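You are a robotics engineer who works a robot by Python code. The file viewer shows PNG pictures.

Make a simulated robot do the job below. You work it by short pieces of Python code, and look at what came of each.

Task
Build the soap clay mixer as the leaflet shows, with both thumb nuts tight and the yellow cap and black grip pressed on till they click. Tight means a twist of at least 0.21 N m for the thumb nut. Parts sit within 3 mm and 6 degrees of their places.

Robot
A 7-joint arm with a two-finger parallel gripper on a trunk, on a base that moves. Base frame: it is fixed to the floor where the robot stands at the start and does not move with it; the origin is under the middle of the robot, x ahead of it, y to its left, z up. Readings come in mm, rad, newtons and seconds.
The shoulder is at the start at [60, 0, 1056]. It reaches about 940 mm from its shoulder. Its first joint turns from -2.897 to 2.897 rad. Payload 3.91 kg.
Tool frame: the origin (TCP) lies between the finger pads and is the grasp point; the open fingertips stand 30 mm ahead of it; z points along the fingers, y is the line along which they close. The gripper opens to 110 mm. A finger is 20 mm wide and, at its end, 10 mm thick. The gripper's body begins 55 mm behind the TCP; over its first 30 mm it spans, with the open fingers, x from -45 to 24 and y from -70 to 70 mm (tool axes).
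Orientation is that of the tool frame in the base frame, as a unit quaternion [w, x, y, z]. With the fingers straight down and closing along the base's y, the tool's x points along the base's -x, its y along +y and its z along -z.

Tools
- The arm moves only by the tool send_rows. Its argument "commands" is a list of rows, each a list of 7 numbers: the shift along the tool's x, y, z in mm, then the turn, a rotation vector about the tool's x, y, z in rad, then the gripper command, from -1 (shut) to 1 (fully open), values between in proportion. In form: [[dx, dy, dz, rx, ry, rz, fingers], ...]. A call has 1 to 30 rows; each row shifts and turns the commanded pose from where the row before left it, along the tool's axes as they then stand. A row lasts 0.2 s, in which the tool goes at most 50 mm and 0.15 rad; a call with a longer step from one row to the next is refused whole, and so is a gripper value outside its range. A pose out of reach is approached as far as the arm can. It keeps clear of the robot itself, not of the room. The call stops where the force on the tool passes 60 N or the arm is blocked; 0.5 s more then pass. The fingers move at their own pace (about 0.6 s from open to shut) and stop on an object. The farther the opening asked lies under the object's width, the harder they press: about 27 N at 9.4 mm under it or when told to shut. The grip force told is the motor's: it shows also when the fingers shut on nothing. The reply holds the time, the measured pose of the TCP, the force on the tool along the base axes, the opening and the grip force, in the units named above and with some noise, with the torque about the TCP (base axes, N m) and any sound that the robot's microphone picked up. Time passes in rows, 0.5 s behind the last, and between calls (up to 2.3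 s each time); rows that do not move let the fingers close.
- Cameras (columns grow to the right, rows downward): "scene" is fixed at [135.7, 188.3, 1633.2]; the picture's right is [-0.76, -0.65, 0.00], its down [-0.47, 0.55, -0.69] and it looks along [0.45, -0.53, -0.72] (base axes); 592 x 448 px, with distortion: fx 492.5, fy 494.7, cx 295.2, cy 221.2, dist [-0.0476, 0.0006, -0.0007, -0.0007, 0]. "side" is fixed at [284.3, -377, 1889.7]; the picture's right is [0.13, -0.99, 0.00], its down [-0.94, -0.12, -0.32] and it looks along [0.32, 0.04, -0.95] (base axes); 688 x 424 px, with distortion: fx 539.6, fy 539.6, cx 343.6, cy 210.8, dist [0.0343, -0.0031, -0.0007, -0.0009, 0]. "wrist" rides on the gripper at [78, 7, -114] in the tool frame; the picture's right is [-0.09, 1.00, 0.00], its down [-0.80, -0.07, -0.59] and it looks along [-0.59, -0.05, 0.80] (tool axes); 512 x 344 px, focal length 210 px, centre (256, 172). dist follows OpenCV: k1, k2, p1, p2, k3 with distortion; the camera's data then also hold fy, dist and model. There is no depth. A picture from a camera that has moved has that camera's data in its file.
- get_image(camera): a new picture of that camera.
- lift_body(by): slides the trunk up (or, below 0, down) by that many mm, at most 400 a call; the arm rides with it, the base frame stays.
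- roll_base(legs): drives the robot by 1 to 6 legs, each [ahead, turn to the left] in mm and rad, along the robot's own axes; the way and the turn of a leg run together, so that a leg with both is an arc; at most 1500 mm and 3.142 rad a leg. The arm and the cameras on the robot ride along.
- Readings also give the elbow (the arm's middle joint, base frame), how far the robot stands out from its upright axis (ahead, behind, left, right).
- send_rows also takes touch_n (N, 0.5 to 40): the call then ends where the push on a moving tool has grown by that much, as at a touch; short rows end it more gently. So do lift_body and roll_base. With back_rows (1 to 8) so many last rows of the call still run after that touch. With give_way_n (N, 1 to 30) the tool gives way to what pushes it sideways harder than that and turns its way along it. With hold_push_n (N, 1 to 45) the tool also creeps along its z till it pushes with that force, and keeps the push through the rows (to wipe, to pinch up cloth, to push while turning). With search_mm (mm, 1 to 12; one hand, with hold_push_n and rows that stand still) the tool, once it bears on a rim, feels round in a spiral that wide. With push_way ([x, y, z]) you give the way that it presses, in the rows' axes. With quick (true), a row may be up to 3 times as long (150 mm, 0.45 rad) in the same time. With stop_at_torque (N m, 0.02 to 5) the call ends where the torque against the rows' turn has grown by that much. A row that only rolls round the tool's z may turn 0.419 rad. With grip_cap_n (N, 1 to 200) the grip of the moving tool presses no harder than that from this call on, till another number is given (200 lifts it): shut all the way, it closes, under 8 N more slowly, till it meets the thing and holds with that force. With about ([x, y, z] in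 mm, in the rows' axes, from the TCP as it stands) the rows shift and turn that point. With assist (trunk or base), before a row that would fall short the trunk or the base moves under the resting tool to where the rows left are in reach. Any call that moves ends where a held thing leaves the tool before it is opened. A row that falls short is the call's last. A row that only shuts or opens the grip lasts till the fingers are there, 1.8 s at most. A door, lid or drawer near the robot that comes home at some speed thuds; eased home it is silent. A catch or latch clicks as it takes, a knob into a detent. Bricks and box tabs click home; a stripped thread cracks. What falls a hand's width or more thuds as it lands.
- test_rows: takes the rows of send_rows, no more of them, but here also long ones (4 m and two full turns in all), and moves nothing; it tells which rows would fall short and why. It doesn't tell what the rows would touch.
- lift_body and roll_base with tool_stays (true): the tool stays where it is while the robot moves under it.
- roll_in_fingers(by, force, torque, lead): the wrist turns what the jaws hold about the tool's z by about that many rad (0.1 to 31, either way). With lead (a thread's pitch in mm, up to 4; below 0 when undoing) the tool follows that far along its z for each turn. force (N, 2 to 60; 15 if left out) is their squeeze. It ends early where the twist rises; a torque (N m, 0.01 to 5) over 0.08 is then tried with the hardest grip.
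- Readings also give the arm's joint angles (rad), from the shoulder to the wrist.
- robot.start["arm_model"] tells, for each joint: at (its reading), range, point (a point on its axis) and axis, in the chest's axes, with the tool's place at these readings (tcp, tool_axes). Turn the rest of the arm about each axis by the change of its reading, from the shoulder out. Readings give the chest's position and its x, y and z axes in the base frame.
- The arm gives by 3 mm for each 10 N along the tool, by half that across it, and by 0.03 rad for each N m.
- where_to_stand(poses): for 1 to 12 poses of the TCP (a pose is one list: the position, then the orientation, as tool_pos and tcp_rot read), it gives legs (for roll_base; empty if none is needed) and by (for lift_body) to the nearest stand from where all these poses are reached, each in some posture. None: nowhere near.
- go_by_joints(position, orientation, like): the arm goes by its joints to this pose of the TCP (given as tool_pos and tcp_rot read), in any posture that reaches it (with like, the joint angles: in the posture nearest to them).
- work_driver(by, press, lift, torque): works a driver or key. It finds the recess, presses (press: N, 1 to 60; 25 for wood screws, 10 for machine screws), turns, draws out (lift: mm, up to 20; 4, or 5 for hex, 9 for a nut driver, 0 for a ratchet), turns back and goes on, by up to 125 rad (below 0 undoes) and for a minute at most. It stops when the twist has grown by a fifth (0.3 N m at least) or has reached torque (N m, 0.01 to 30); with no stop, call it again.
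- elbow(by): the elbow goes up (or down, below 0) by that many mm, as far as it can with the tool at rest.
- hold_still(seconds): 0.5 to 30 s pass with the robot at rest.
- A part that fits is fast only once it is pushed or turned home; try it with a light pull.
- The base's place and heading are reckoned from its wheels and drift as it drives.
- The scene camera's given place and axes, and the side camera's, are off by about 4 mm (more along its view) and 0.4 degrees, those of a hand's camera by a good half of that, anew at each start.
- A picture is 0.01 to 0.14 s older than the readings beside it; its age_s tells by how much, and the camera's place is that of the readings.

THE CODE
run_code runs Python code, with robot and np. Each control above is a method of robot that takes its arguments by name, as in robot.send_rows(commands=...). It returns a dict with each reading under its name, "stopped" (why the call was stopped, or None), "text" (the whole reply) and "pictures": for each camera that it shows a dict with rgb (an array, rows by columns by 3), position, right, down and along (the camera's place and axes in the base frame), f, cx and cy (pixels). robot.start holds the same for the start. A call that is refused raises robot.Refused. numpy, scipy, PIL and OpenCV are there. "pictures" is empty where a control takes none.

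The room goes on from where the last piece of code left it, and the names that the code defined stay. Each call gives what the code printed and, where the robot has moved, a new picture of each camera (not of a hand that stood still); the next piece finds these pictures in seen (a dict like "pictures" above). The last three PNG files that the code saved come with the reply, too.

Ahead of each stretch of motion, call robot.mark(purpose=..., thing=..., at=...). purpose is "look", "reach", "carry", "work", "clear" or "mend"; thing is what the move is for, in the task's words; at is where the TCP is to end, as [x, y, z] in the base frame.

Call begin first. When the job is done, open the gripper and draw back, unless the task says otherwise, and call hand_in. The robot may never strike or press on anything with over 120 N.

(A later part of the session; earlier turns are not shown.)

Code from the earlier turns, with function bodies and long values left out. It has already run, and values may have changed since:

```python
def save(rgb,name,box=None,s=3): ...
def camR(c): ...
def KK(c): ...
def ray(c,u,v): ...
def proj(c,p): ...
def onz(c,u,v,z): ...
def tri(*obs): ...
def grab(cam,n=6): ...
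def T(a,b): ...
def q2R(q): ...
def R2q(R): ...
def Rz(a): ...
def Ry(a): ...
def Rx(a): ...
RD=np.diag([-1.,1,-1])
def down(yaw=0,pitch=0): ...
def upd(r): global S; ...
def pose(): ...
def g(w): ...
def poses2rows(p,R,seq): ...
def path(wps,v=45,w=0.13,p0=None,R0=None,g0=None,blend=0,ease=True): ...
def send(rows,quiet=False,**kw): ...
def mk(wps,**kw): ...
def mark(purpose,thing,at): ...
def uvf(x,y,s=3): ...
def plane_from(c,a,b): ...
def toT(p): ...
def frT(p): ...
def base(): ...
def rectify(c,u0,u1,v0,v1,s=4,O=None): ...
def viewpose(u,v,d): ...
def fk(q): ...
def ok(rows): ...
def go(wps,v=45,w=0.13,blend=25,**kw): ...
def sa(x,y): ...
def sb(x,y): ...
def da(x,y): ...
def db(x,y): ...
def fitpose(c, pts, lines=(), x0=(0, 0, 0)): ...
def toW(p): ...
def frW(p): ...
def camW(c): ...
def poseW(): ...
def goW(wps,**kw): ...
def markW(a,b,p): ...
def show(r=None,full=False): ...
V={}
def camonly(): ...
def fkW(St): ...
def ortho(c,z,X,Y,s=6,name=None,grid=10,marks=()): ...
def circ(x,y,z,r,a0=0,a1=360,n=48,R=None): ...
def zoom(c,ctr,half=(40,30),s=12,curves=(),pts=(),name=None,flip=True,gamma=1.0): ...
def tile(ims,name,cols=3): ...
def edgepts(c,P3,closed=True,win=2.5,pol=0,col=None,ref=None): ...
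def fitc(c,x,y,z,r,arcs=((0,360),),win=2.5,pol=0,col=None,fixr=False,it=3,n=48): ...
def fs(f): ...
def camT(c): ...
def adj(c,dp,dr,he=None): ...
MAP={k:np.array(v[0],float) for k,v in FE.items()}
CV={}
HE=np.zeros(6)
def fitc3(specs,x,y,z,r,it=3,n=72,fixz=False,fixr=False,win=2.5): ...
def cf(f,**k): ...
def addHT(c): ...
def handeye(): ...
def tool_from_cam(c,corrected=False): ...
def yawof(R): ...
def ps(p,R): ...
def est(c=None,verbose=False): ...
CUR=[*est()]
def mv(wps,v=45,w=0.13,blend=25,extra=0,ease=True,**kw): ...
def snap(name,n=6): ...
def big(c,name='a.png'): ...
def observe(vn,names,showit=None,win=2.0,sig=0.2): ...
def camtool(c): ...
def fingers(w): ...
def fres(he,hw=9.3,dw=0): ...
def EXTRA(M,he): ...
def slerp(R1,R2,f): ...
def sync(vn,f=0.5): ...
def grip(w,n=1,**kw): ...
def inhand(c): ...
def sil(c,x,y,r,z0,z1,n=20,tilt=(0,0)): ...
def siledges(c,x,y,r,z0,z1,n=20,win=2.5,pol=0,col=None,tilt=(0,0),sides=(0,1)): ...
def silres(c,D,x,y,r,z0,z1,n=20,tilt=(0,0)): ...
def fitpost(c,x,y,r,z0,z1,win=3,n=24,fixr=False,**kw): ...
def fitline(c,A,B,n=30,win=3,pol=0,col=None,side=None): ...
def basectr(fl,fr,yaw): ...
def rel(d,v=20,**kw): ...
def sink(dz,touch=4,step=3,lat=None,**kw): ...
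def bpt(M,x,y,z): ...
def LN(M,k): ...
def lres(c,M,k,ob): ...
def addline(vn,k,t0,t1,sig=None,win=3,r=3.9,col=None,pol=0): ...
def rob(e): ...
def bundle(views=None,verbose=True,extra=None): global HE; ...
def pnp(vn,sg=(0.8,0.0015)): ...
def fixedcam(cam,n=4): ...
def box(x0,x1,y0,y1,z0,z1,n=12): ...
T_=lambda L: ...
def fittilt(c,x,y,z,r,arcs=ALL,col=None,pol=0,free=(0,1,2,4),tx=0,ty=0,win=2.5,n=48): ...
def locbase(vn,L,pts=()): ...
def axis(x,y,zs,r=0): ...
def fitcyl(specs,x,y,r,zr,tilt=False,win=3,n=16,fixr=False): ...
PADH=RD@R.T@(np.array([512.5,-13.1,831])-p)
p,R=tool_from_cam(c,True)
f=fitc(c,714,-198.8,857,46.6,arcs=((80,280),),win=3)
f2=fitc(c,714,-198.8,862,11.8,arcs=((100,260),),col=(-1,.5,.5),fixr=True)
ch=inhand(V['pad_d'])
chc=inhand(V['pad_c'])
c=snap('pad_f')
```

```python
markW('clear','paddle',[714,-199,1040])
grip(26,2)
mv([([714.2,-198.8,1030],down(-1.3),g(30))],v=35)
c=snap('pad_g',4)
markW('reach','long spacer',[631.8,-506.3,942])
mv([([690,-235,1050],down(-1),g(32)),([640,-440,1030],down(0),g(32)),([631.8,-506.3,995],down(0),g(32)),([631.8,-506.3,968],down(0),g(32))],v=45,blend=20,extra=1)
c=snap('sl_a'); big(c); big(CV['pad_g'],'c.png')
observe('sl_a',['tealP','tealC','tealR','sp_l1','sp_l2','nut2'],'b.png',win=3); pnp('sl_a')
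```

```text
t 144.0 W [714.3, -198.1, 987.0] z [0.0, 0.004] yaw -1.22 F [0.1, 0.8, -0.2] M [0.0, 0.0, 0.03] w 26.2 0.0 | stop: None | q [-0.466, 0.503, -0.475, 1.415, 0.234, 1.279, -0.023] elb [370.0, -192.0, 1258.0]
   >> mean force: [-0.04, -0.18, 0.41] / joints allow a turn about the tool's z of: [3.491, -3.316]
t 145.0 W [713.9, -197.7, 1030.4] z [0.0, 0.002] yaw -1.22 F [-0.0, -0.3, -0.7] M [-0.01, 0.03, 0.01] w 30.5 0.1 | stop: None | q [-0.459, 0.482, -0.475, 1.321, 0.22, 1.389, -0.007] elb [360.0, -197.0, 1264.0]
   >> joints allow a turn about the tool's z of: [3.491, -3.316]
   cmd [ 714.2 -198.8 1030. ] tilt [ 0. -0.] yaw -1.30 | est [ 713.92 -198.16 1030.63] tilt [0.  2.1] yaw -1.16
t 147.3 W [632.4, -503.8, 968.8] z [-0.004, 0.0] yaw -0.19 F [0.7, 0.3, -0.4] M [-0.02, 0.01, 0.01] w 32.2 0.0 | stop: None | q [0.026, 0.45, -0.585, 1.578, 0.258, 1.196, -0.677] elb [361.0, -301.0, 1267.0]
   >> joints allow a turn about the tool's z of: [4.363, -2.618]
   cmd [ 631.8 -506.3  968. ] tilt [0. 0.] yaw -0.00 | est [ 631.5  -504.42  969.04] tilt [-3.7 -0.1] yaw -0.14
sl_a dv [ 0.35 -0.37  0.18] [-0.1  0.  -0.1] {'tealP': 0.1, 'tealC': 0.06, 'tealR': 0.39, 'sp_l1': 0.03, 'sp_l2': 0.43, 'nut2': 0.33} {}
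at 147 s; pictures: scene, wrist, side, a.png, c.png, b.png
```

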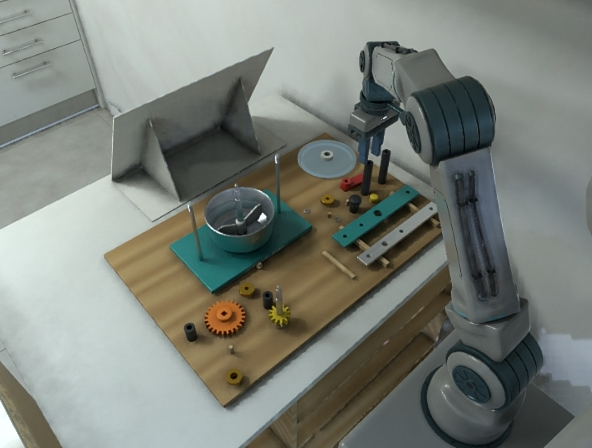

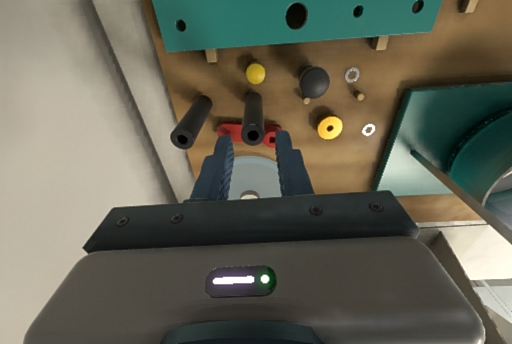

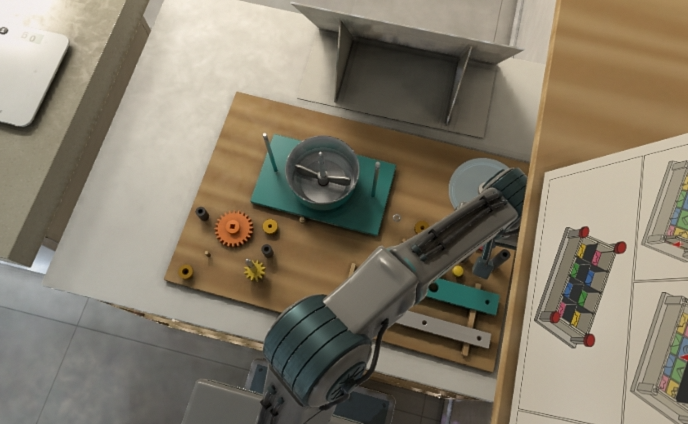

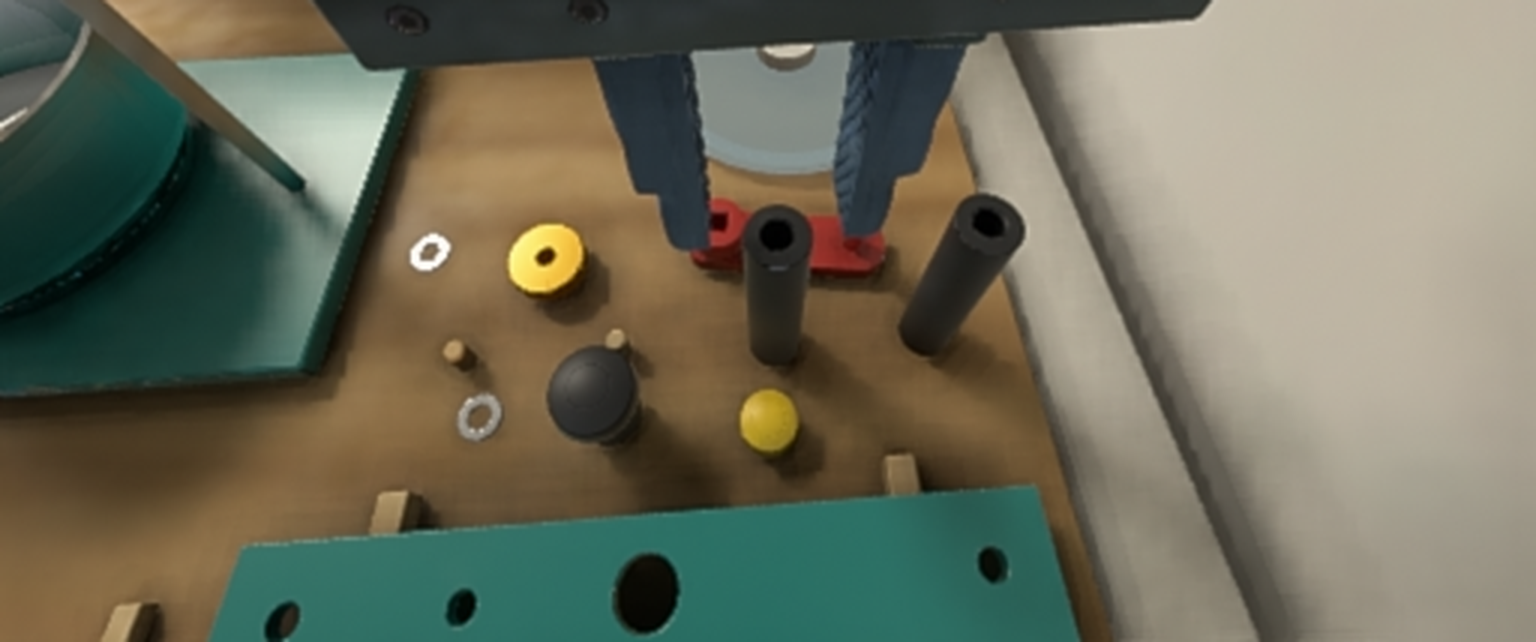

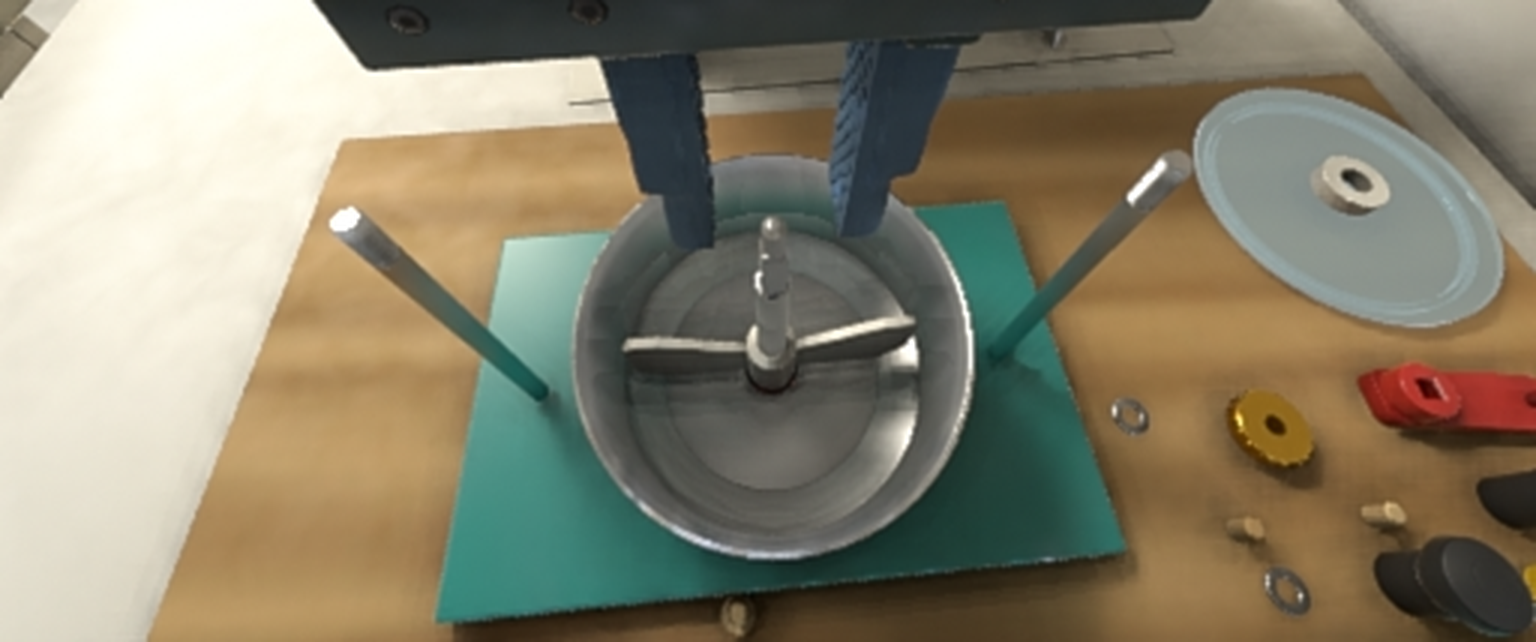

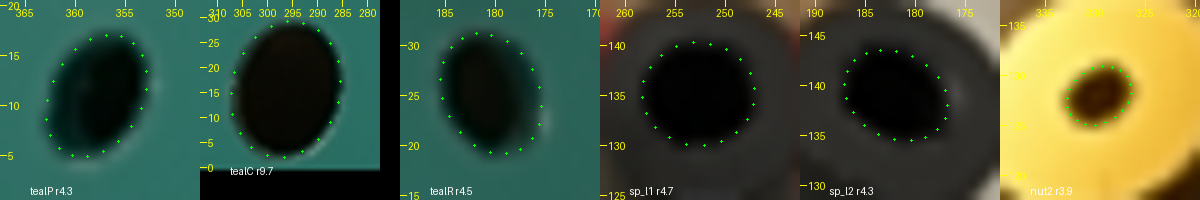

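```python
observe('sl_a',['tealL'],win=3); addline('sl_a','pR',860,930); addline('sl_a','eR',.03,.8); addline('sl_a','eN',.02,.25)
locbase('pad_g',[('pL',860,985),('pR',860,985),('eN',.02,.97),('eR',.03,.55),('eL',.03,.55)],['nut2','wash1']); observe('pad_g',['lid'],sig=.4)
bundle(verbose=False); print('HE',HE[:3],HE[3:]*1000,'base',MAP['base'],MAP['basep']); print({k:MAP[k] for k in('sp_l1','sp_l2','lid','nut2','wash1','wash2','tealL','tealR')})
c=CV['sl_a']
for k in('sp_l1','sp_l2'):
    P_,e,cvs=fitcyl([(c,850,905),(CV['w9'],850,905),(CV['w8'],850,905)],*MAP[k][:2],9,900); print(k,P_,e)
sync('sl_a',0.6)
```

```text
pad_g dv [ 0.63  0.61 -1.15] [0.7 0.3 0.2] {'nut2': 0.15, 'wash1': 0.53} {'pL': 0.04, 'pR': 0.06, 'eN': 0.28, 'eR': 0.11, 'eL': 0.38}
tool [ 714.17 -198.02 1030.44] tilt [-0.6  2.6] yaw -1.15
HE [ 2.265 -1.798 -0.466] [-3.859 -1.735 -2.357] base [ 715.125 -198.84   844.806] [ -1.398 134.276  79.984]
{'sp_l1': array([ 630.977, -505.992,  924.8  ]), 'sp_l2': array([ 629.266, -566.022,  924.803]), 'lid': array([ 779.37 , -526.67 ,  851.944]), 'nut2': array([ 669.316, -416.171,  844.627]), 'wash1': array([ 681.951, -362.789,  831.207]), 'wash2': array([ 612.762, -395.451,  831.202]), 'tealL': array([ 557.309, -355.417,  850.447]), 'tealR': array([ 551.948, -565.58 ,  850.446])}
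sp_l1 [ 631.487 -506.552    9.656    0.       0.   ] 0.22294444645214534
sp_l2 [ 630.764 -567.645    9.74     0.       0.   ] 0.1482108535410741
sync [ 631.44 -504.96  968.89] tilt [-3.2 -0.3] yaw -0.16
at 147 s; pictures: none, as the robot has not moved
```

```python
mv([([631.1,-506.1,957],down(0),g(30)),([631.1,-506.1,941],down(0),g(27))],v=15,blend=4,extra=1)
c0=snap('sl_b',4); observe('sl_b',['sp_l2','nut2','tealC','tealP','tealR'],win=3); pnp('sl_b')
grip(0)
c=snap('sl_c'); observe('sl_c',['sp_l2','nut2','tealC','tealP','tealR'],win=3); c=pnp('sl_c'); p,R=tool_from_cam(c,True); print(ps(p,R))
ch=inhand(V['sl_c']); zt=924.8-p[2]
ft=fitc(ch,0,0,zt,4.6,pol=1); print('top in hand',fs(ft)); fb=fitc(ch,0,0,830.6-p[2],9.7,arcs=((110,250),),pol=1,fixr=True); print('foot in hand',fs(fb))
tile([zoom(V[n],(256,130),(30,45),8,gamma=.6) for n in('sl_b','sl_c')],'a.png')
```

```text
t 148.7 W [630.9, -506.6, 939.9] z [0.0, 0.004] yaw -0.07 F [-0.1, 0.6, 0.5] M [-0.04, 0.01, 0.03] w 27.3 0.0 | stop: None | q [0.047, 0.48, -0.565, 1.621, 0.283, 1.126, -0.702] elb [372.0, -302.0, 1264.0]
   >> joints allow a turn about the tool's z of: [4.363, -2.618]
   cmd [ 631.1 -506.1  941. ] tilt [0. 0.] yaw -0.00 | est [ 631.09 -507.2   939.54] tilt [0.3 5.3] yaw -0.04
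sl_b dv [ 0.9  -0.22  0.3 ] [-0.4 -0.3 -0.9] {'sp_l2': 0.17, 'nut2': 0.03, 'tealC': 0.16, 'tealP': 0.01, 'tealR': 0.29} {}
t 149.3 W [631.7, -507.3, 939.2] z [0.0, 0.004] yaw -0.07 F [-0.1, 0.3, 0.2] M [-0.03, 0.02, -0.01] w 19.2 26.9 | stop: None | q [0.047, 0.478, -0.567, 1.62, 0.283, 1.127, -0.702] elb [373.0, -303.0, 1265.0]
   >> mean force: [0.01, -0.16, -0.18] / joints allow a turn about the tool's z of: [4.363, -2.618]
sl_c dv [ 0.86  0.02 -0.34] [ 0.2 -0.8 -1.1] {'sp_l2': 0.13, 'nut2': 0.05, 'tealC': 0.07, 'tealP': 0.08, 'tealR': 0.26} {}
[ 632.03 -507.8   940.69] tilt [0.6 4.8] yaw -0.08
top in hand x -0.64 y 0.23 z -15.9 r 4.87 rms 0.27 n 47
foot in hand x -1.13 y -0.15 z -110.1 r 9.70 rms 0.40 n 14
at 149 s; pictures: scene, wrist, side, a.png
```

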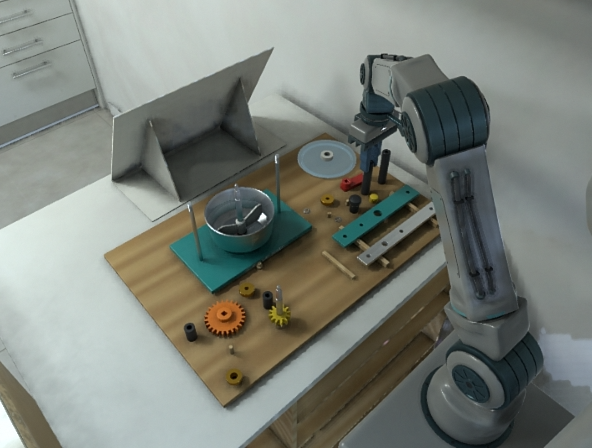

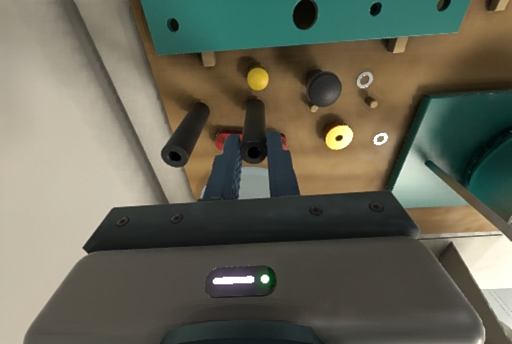

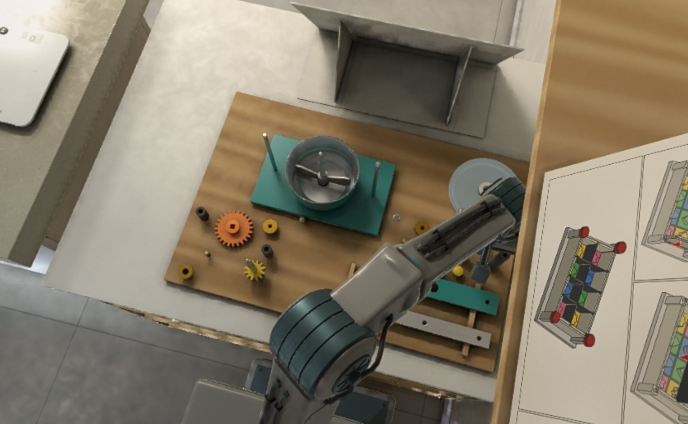

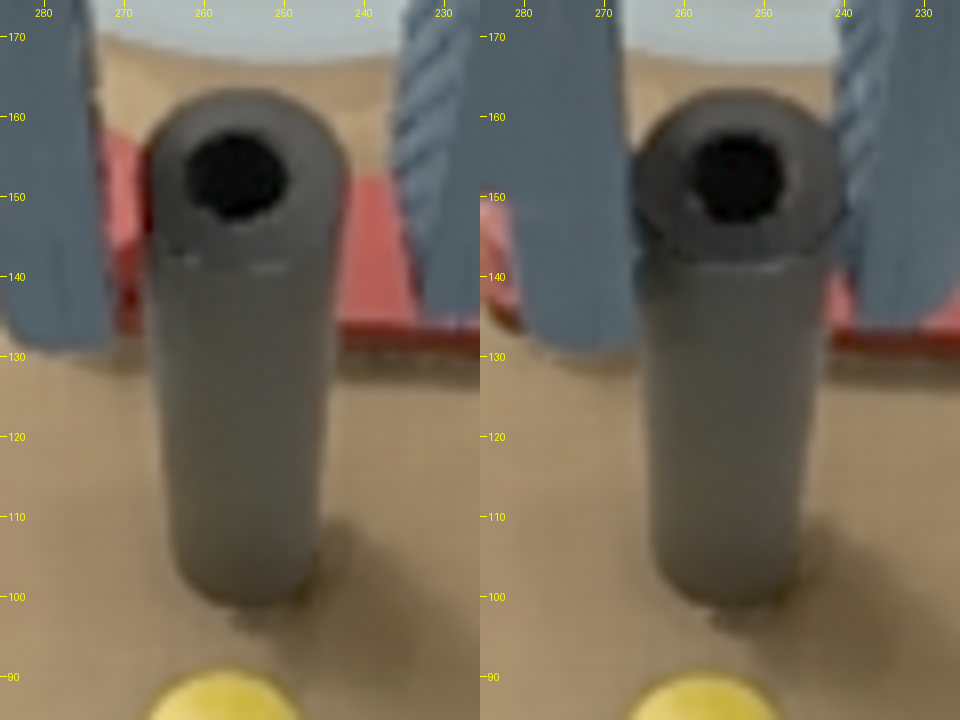

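```python
PL=bpt(MAP,0,105,0); PR=bpt(MAP,0,-105,0); print(PL,PR,MAP['postL'],MAP['postR'])
markW('carry','long spacer',[PL[0],PL[1],956])
CUR[1]=slerp(CUR[1],R,0.5)
mv([([631.1,-506.1,1000],down(0)),([645,-400,1075],down(0)),([680,-210,1132],down(0)),([PL[0]+.8,PL[1],1136],down(0)),([PL[0]+.8,PL[1],1124],down(0))],v=42,blend=16,extra=2)
c=snap('sl_d'); big(c)
```

```text
[717.687 -93.872 844.806] [ 712.562 -303.809  844.806] [ 717.594  -94.16  1007.714] [ 713.352 -303.095 1007.711]
t 152.7 W [717.0, -93.9, 1123.5] z [-0.004, -0.002] yaw -0.07 F [-0.1, 0.2, 0.9] M [0.0, 0.03, -0.04] w 19.2 27.2 | stop: None | q [-0.518, 0.585, -0.398, 0.867, 0.218, 1.726, 0.199] elb [386.0, -166.0, 1238.0]
   >> mean force: [0.39, 0.03, -0.14] / joints allow a turn about the tool's z of: [2.967, -3.316]
   cmd [ 718.49  -93.87 1124.  ] tilt [0. 0.] yaw -0.00 | est [ 717.24  -93.83 1123.46] tilt [-3.7 -1.3] yaw -0.09
at 153 s; pictures: scene, wrist, side, a.png
```

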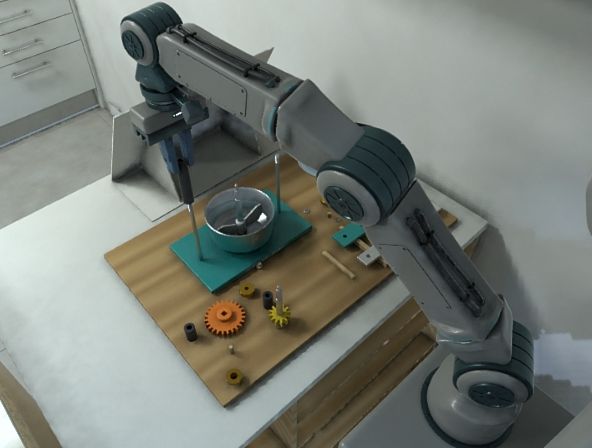

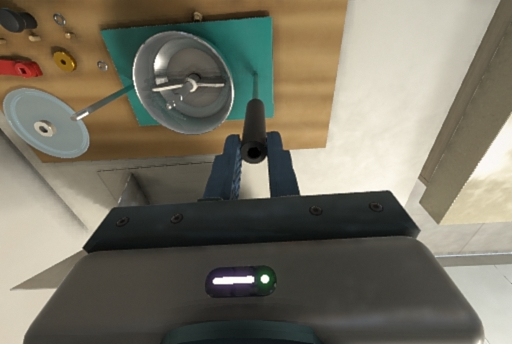

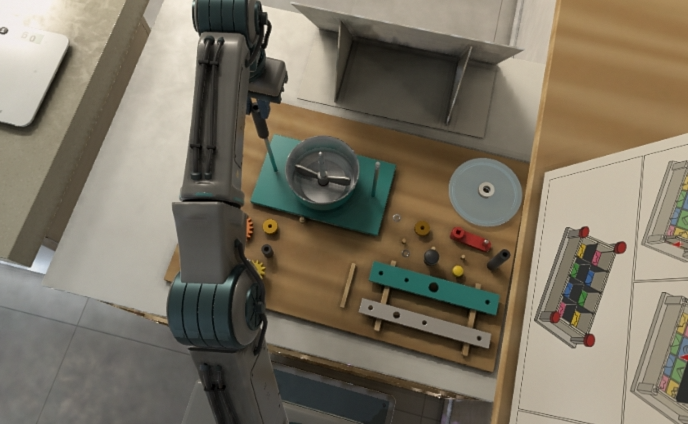

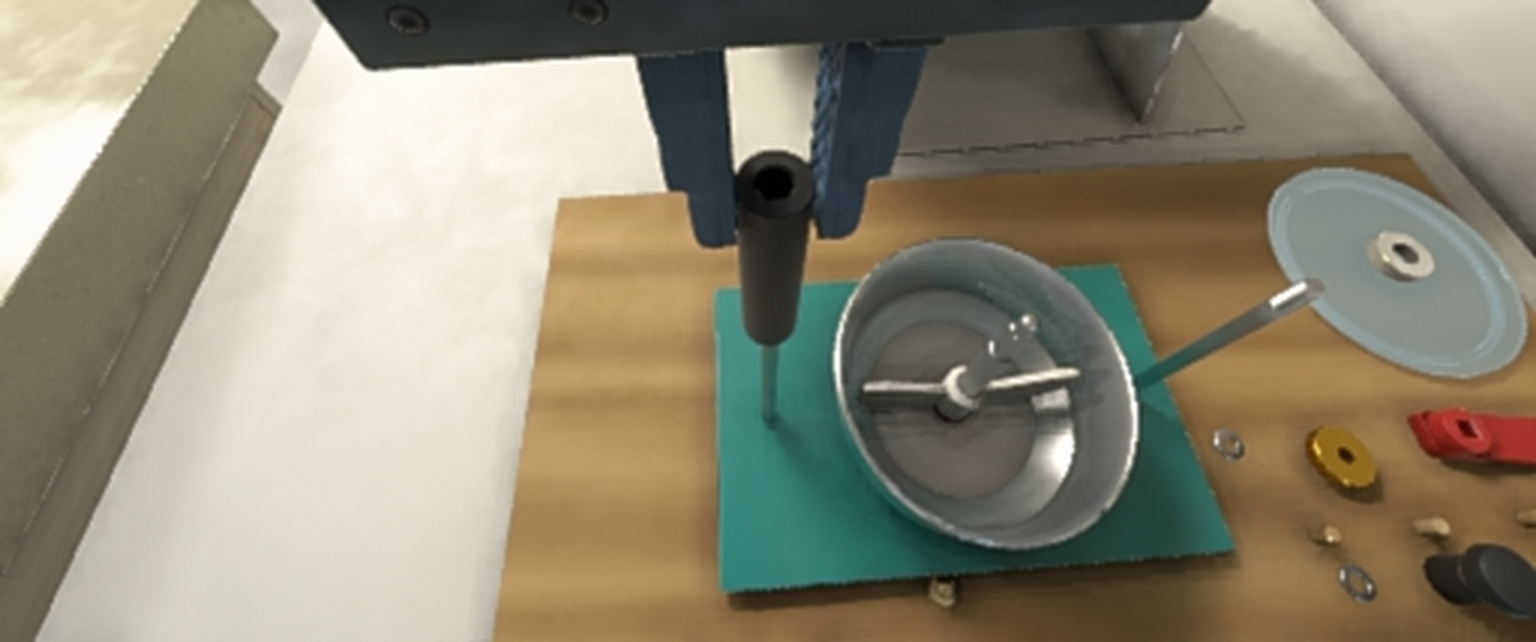

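```python
c,cvs=locbase('sl_d',[('pL',865,960),('pR',880,985),('eN',.02,.97),('eR',.03,.45),('eL',.03,.95)],['nut2','wash1','lid'])
p,R=tool_from_cam(c,True)
def spacer_in_hand(vn,zt,zb):
    ch=inhand(V[vn]); ft=fitc(ch,0,0,zt,4.6,pol=1); fb=fitc(ch,0,0,zb,9.8,arcs=((110,250),),pol=1,fixr=True); fp=fitpost(ch,fb['x'],0,9.8,zb+2,zb+25,pol=1)
    print(vn,'top',fs(ft),'| foot',fs(fb),'| side',fs(fp)); return np.array([ft['x'],ft['y'],zt]),np.array([fb['x'],fp['y'],zb])
spacer_in_hand('sl_c',-15.9,-110.1); T1,B1=spacer_in_hand('sl_d',-15.9,-110.1)
Bw=p+R@RD@B1; Tw=p+R@RD@T1; print('foot',Bw,'top',Tw,'post',PL)
sc=fixedcam('scene')
f1=fitpost(sc,Bw[0],Bw[1],9.8,Bw[2]+3,Bw[2]+40,pol=1); f2=fitpost(sc,PL[0],PL[1],3.9,930,990); print('scene: spacer-post across view',f1['nn'],f1['nn']@(np.array([f1['x']-f2['x'],f1['y']-f2['y']])),'predicted',f1['nn']@(Bw-PL)[:2])
tile([zoom(c,(256,115),(30,50),8,[circ(*Bw,9.8),circ(PL[0],PL[1],1007.6,4)],gamma=.6),zoom(sc,Bw,(30,50),8,[circ(*Bw,9.8),circ(PL[0],PL[1],1007.6,4)],flip=False)],'a.png')
```

```text
sl_d dv [0.02 0.31 0.17] [-0.2  0.3 -0.4] {'nut2': 0.03, 'wash1': 1.06, 'lid': 0.04} {'pL': 0.15, 'pR': 0.02, 'eN': 0.1, 'eR': 0.06, 'eL': 0.5}
tool [ 717.08  -93.47 1123.96] tilt [-4.  -1.3] yaw -0.10
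sl_c top x -0.63 y 0.23 z -15.9 r 4.87 rms 0.27 n 47 | foot x -0.96 y -0.12 z -110.1 r 9.80 rms 0.25 n 15 | side x -0.88 y 0.63 z -108.1 r 9.77 rms 0.15 n 48
sl_d top x -0.35 y 0.15 z -15.9 r 4.89 rms 0.29 n 48 | foot x -0.33 y 0.59 z -110.1 r 9.80 rms 0.08 n 18 | side x -0.29 y 0.35 z -108.1 r 9.65 rms 0.02 n 48
foot [ 716.309  -93.261 1013.857] top [ 716.664  -93.338 1108.057] post [717.687 -93.872 844.806]
scene: spacer-post across view [0.443 0.897] -0.48039461753060486 predicted -0.06304308902462102
at 153 s; pictures: a.png
```

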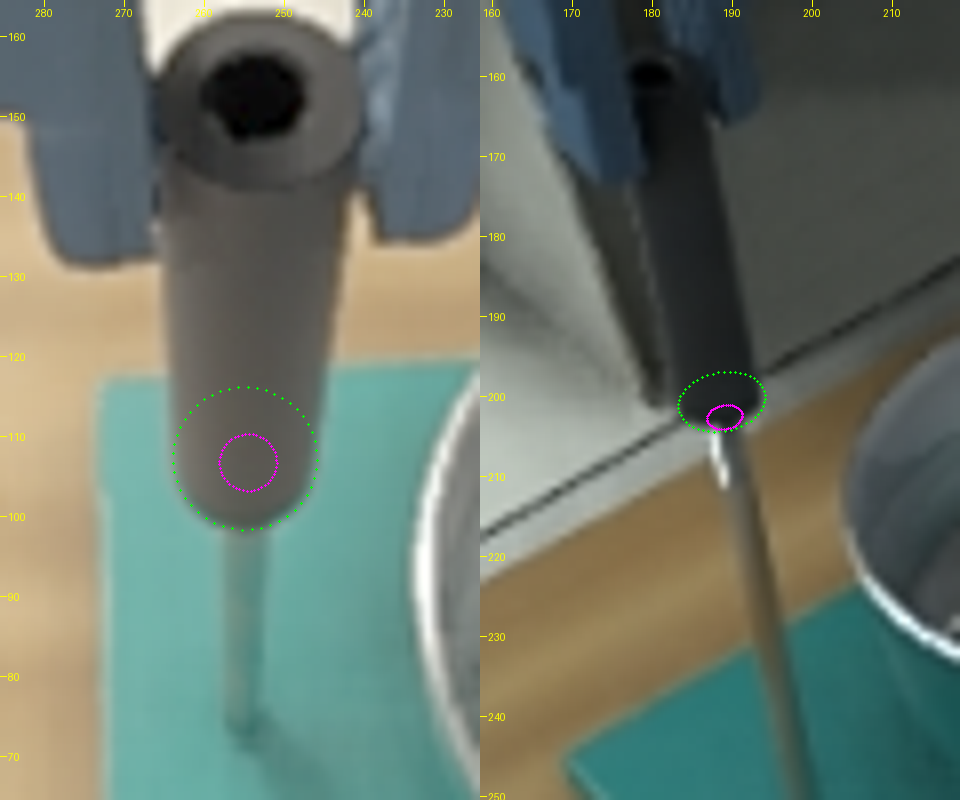

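```python
def slide_on(lat,first,zend,touch=4,last=10):
    r=sink(first,touch=touch,step=3,lat=lat)
    if r['stopped'] or np.abs(r['ft_force']).max()>4: return False
    e=est(); dz=e[0][2]-zend-last
    if dz>3:
        r=rel([0,0,-dz],v=25)
        if r['stopped'] or np.abs(r['ft_force']).max()>5: return False
    r=sink(min(dz,0)+last+4,touch=3,step=2.5)
    return True
CUR[0]=p.copy()
print(slide_on((1.3,-0.5),22,955.0))
c=snap('sl_e'); big(c)
```

```text
t 154.8 W [718.8, -94.6, 1099.7] z [-0.004, -0.002] yaw -0.07 F [-0.2, 0.2, 0.1] M [0.01, -0.01, 0.0] w 19.2 27.0 | stop: None | q [-0.553, 0.574, -0.445, 0.963, 0.236, 1.651, 0.175] elb [380.0, -161.0, 1240.0]
   >> joints allow a turn about the tool's z of: [3.142, -3.316]
   cmd [ 718.38  -93.97 1101.96] tilt [0. 0.] yaw -0.00 | est [ 718.79  -95.02 1100.02] tilt [-3.6 -1.7] yaw -0.10
t 156.6 W [719.0, -93.8, 964.8] z [-0.004, 0.0] yaw -0.07 F [0.2, 2.5, 0.9] M [0.05, -0.0, 0.01] w 19.2 27.5 | stop: None | q [-0.585, 0.585, -0.412, 1.335, 0.236, 1.272, 0.147] elb [378.0, -156.0, 1238.0]
   >> joints allow a turn about the tool's z of: [3.316, -3.491]
   cmd [718.38 -93.97 966.93] tilt [0. 0.] yaw -0.00 | est [718.73 -94.39 964.97] tilt [-3.6  0.6] yaw -0.05
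t 158.4 W [718.5, -94.6, 954.8] z [-0.004, 0.0] yaw -0.07 F [-0.6, 1.2, 0.7] M [0.03, 0.01, 0.04] w 19.2 26.8 | stop: stopped in row 6: the force on the tool changed by as much as was asked; the commanded pose now lies on the row's line, as far along as the tool got | q [-0.585, 0.592, -0.408, 1.351, 0.236, 1.25, 0.148] elb [380.0, -153.0, 1238.0]
   >> joints allow a turn about the tool's z of: [3.316, -3.491] / stopped in row 6: the force on the tool changed by as much as was asked; the commanded pose now lies on the row's line, as far along as the tool got
   cmd [718.38 -93.97 952.93] tilt [0. 0.] yaw -0.00 | est [718.19 -94.6  955.12] tilt [-3.6 -0.5] yaw -0.08
True
at 158 s; pictures: scene, wrist, side, a.png
```

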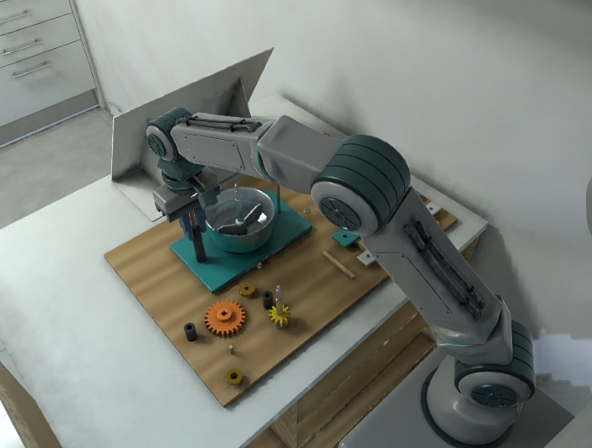

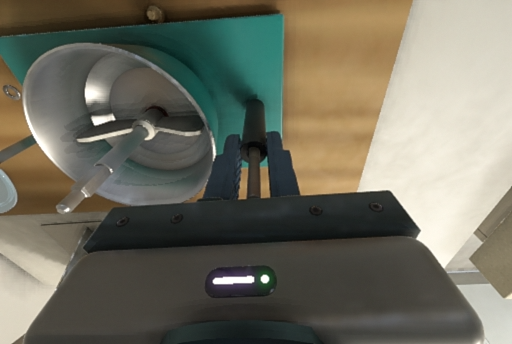

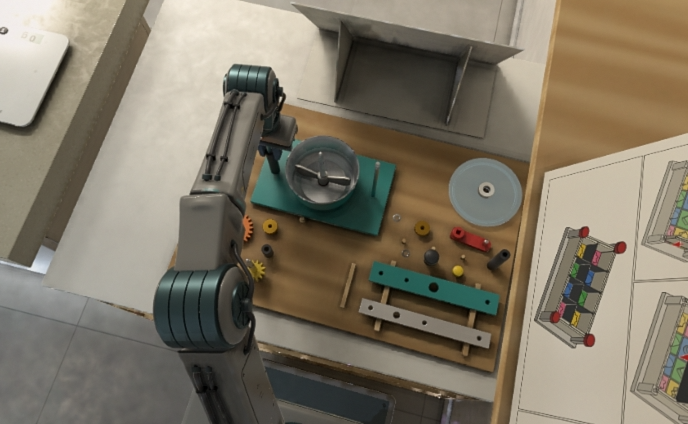

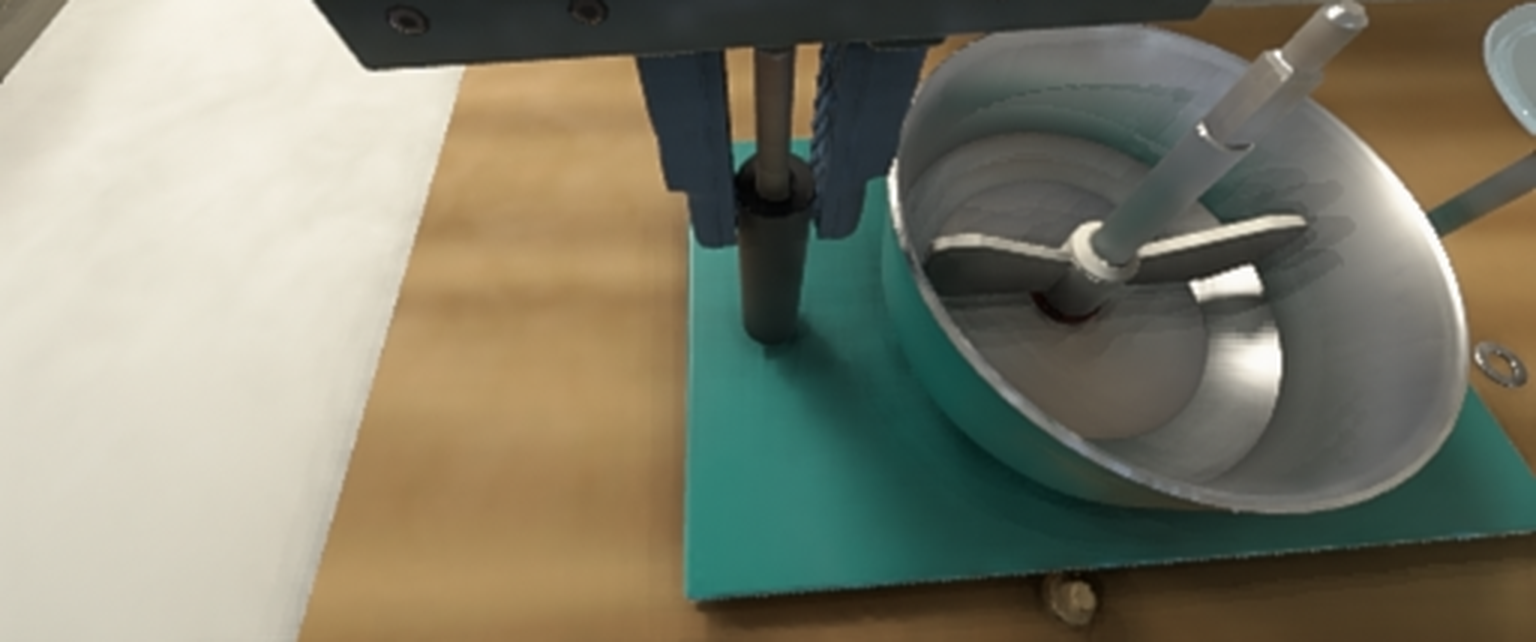

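```python
markW('clear','long spacer',[718,-94,1050])
grip(30,1)
S2=MAP['sp_l2']
mv([([718,-94.2,1035],down(0),g(32))],v=40,ease=False)
markW('reach','long spacer',[S2[0],S2[1],941])
mv([([716,-96,1056],down(0),g(32)),([660,-330,1050],down(0),g(32)),([S2[0],S2[1],1000],down(0),g(32)),([S2[0],S2[1],966],down(0),g(32))],v=48,blend=20,extra=1)
c=snap('s2_a'); big(c)
observe('s2_a',['tealC','tealR','sp_l2','nut2'],'b.png',win=3); c=pnp('s2_a')
print(fs(fitc(c,*S2,4.6,pol=1)))
```

```text
t 159.0 W [718.1, -94.8, 955.5] z [-0.004, -0.002] yaw -0.07 F [0.6, 0.1, -0.3] M [-0.04, 0.0, 0.0] w 29.7 0.0 | stop: None | q [-0.583, 0.592, -0.408, 1.353, 0.236, 1.248, 0.145] elb [380.0, -153.0, 1238.0]
   >> mean force: [-0.12, 0.65, 0.24] / joints allow a turn about the tool's z of: [3.316, -3.491]
t 160.1 W [717.2, -94.7, 1034.9] z [0.004, -0.006] yaw 0.39 F [0.7, 1.5, -0.6] M [0.03, -0.01, 0.04] w 32.5 0.0 | stop: None | q [-0.571, 0.552, -0.408, 1.183, 0.208, 1.443, 0.168] elb [372.0, -163.0, 1246.0]
   >> joints allow a turn about the tool's z of: [3.142, -3.491]
   cmd [ 718.   -94.2 1035. ] tilt [0. 0.] yaw 0.00 | est [ 717.71  -94.65 1034.82] tilt [ 3.8 -4.1] yaw 0.36
t 163.7 W [632.3, -566.2, 966.7] z [0.004, -0.006] yaw 0.39 F [0.2, 0.1, 0.2] M [0.03, -0.0, 0.0] w 32.5 0.0 | stop: None | q [0.159, 0.536, -0.585, 1.459, 0.302, 1.232, -0.801] elb [381.0, -329.0, 1252.0]
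   >> joints allow a turn about the tool's z of: [4.363, -2.443]
   cmd [ 629.27 -566.02  966.  ] tilt [0. 0.] yaw -0.00 | est [ 632.64 -566.89  966.69] tilt [ 3.4 -4.2] yaw 0.35
s2_a dv [-0.14  0.49  0.52] [-0.8  0.4 -0.4] {'tealC': 0.04, 'tealR': 0.23, 'sp_l2': 0.27, 'nut2': 0.13} {}
x 629.20 y -566.23 z 924.8 r 4.51 rms 0.14 n 48
at 164 s; pictures: scene, wrist, side, a.png, b.png
```

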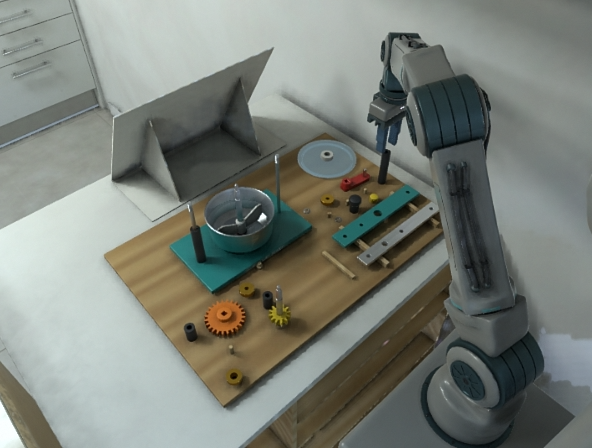

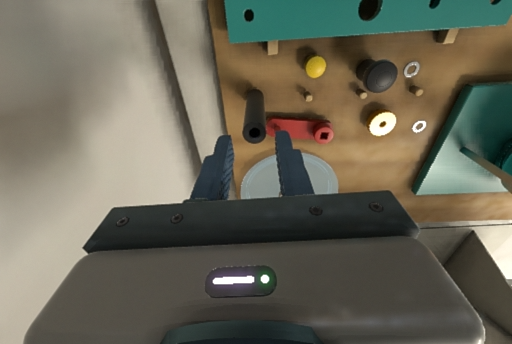

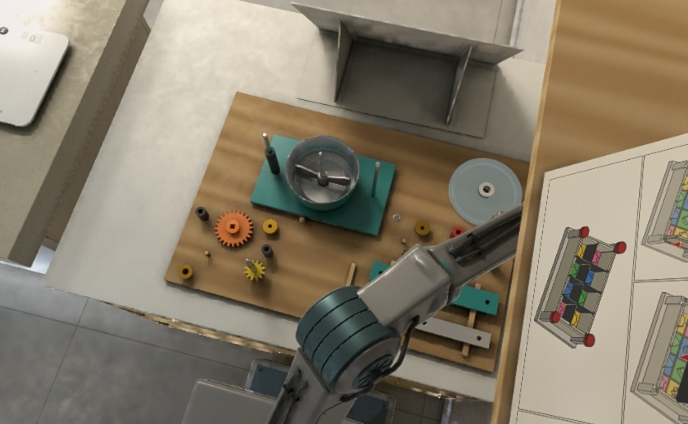

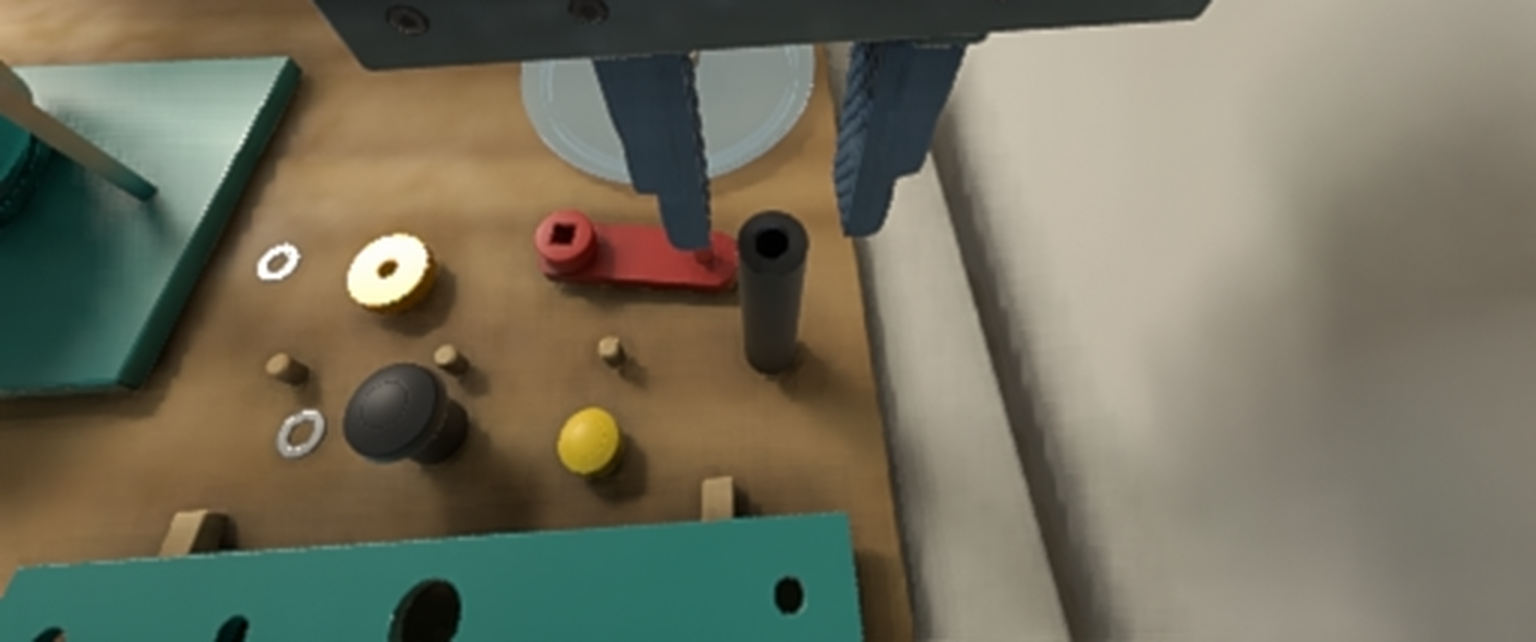

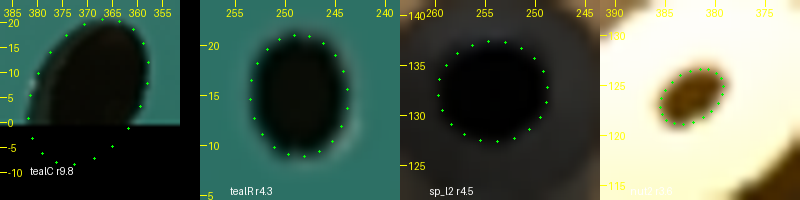

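```python
sync('s2_a',0.8)
mv([([629.2,-566.2,956],down(0),g(30)),([629.2,-566.2,941],down(0),g(28))],v=15,blend=4,extra=1)
c0=snap('s2_b',4); observe('s2_b',['sp_l2','nut2','tealR'],win=3); c0=pnp('s2_b'); p,R=tool_from_cam(c0,True); print(ps(p,R))
if abs(p[1]+566.2)<2.5 and abs(p[0]-629.2)<3:
    grip(0)
    c=snap('s2_c'); observe('s2_c',['nut2','tealR'],win=3); c=pnp('s2_c'); p,R=tool_from_cam(c,True); print(ps(p,R))
    ZT2,ZB2=924.8-p[2],830.6-p[2]; spacer_in_hand('s2_c',ZT2,ZB2)
    markW('carry','long spacer',[PR[0],PR[1],956])
    CUR[0]=p.copy()
    mv([([p[0],p[1],1000],None),([680,-410,1105],None),([PR[0],PR[1]-15,1134],None),([PR[0],PR[1],1134],None),([PR[0],PR[1],1124],None)],v=42,blend=12,extra=2)
    c=snap('s2_d'); big(c)
```

```text
sync [ 632.7  -566.65  967.15] tilt [ 2.8 -2.9] yaw 0.35
t 165.8 W [627.9, -567.2, 939.7] z [0.004, -0.004] yaw -0.19 F [-0.2, -0.2, -0.2] M [0.03, -0.03, -0.01] w 28.3 0.0 | stop: None | q [0.162, 0.55, -0.574, 1.517, 0.314, 1.164, -0.808] elb [387.0, -332.0, 1247.0]
   >> joints allow a turn about the tool's z of: [4.363, -2.443]
   cmd [ 629.2 -566.2  941. ] tilt [0. 0.] yaw -0.00 | est [ 628.49 -566.55  939.57] tilt [ 3.3 -3.3] yaw -0.15
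s2_b dv [ 0.49 -0.86  1.22] [-1.1 -0.7 -0.8] {'sp_l2': 0.18, 'nut2': 0.22, 'tealR': 0.24} {}
[ 628.9  -567.01  940.67] tilt [ 3.9 -4.5] yaw -0.19
t 166.3 W [627.9, -567.1, 939.7] z [0.004, -0.004] yaw -0.19 F [0.1, 0.6, 0.1] M [0.07, 0.02, -0.01] w 18.9 27.3 | stop: None | q [0.164, 0.55, -0.574, 1.515, 0.314, 1.164, -0.808] elb [386.0, -331.0, 1249.0]
   >> mean force: [0.11, 0.32, 0.22] / joints allow a turn about the tool's z of: [4.363, -2.443]
s2_c dv [ 0.51 -1.11  1.08] [-0.3 -0.8 -0.4] {'nut2': 0.12, 'tealR': 0.09} {}
[ 628.94 -567.14  940.64] tilt [ 4.  -3.3] yaw -0.17
s2_c top x 0.17 y 0.25 z -15.8 r 4.70 rms 0.28 n 48 | foot x 0.48 y 0.59 z -110.0 r 9.80 rms 0.14 n 15 | side x 0.55 y 0.66 z -108.0 r 9.71 rms 0.26 n 48
t 168.9 W [712.1, -301.9, 1122.9] z [0.004, -0.004] yaw -0.19 F [-0.0, -0.5, 0.1] M [-0.02, 0.01, -0.04] w 18.9 27.2 | stop: None | q [-0.26, 0.475, -0.518, 1.068, 0.227, 1.646, -0.206] elb [370.0, -236.0, 1265.0]
   >> mean force: [-0.24, 0.11, -0.06] / joints allow a turn about the tool's z of: [3.491, -2.967]
   cmd [ 712.56 -303.81 1124.  ] tilt [0. 0.] yaw -0.00 | est [ 712.46 -302.82 1123.52] tilt [ 3.2 -4.1] yaw -0.15
at 169 s; pictures: scene, wrist, side, a.png
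```

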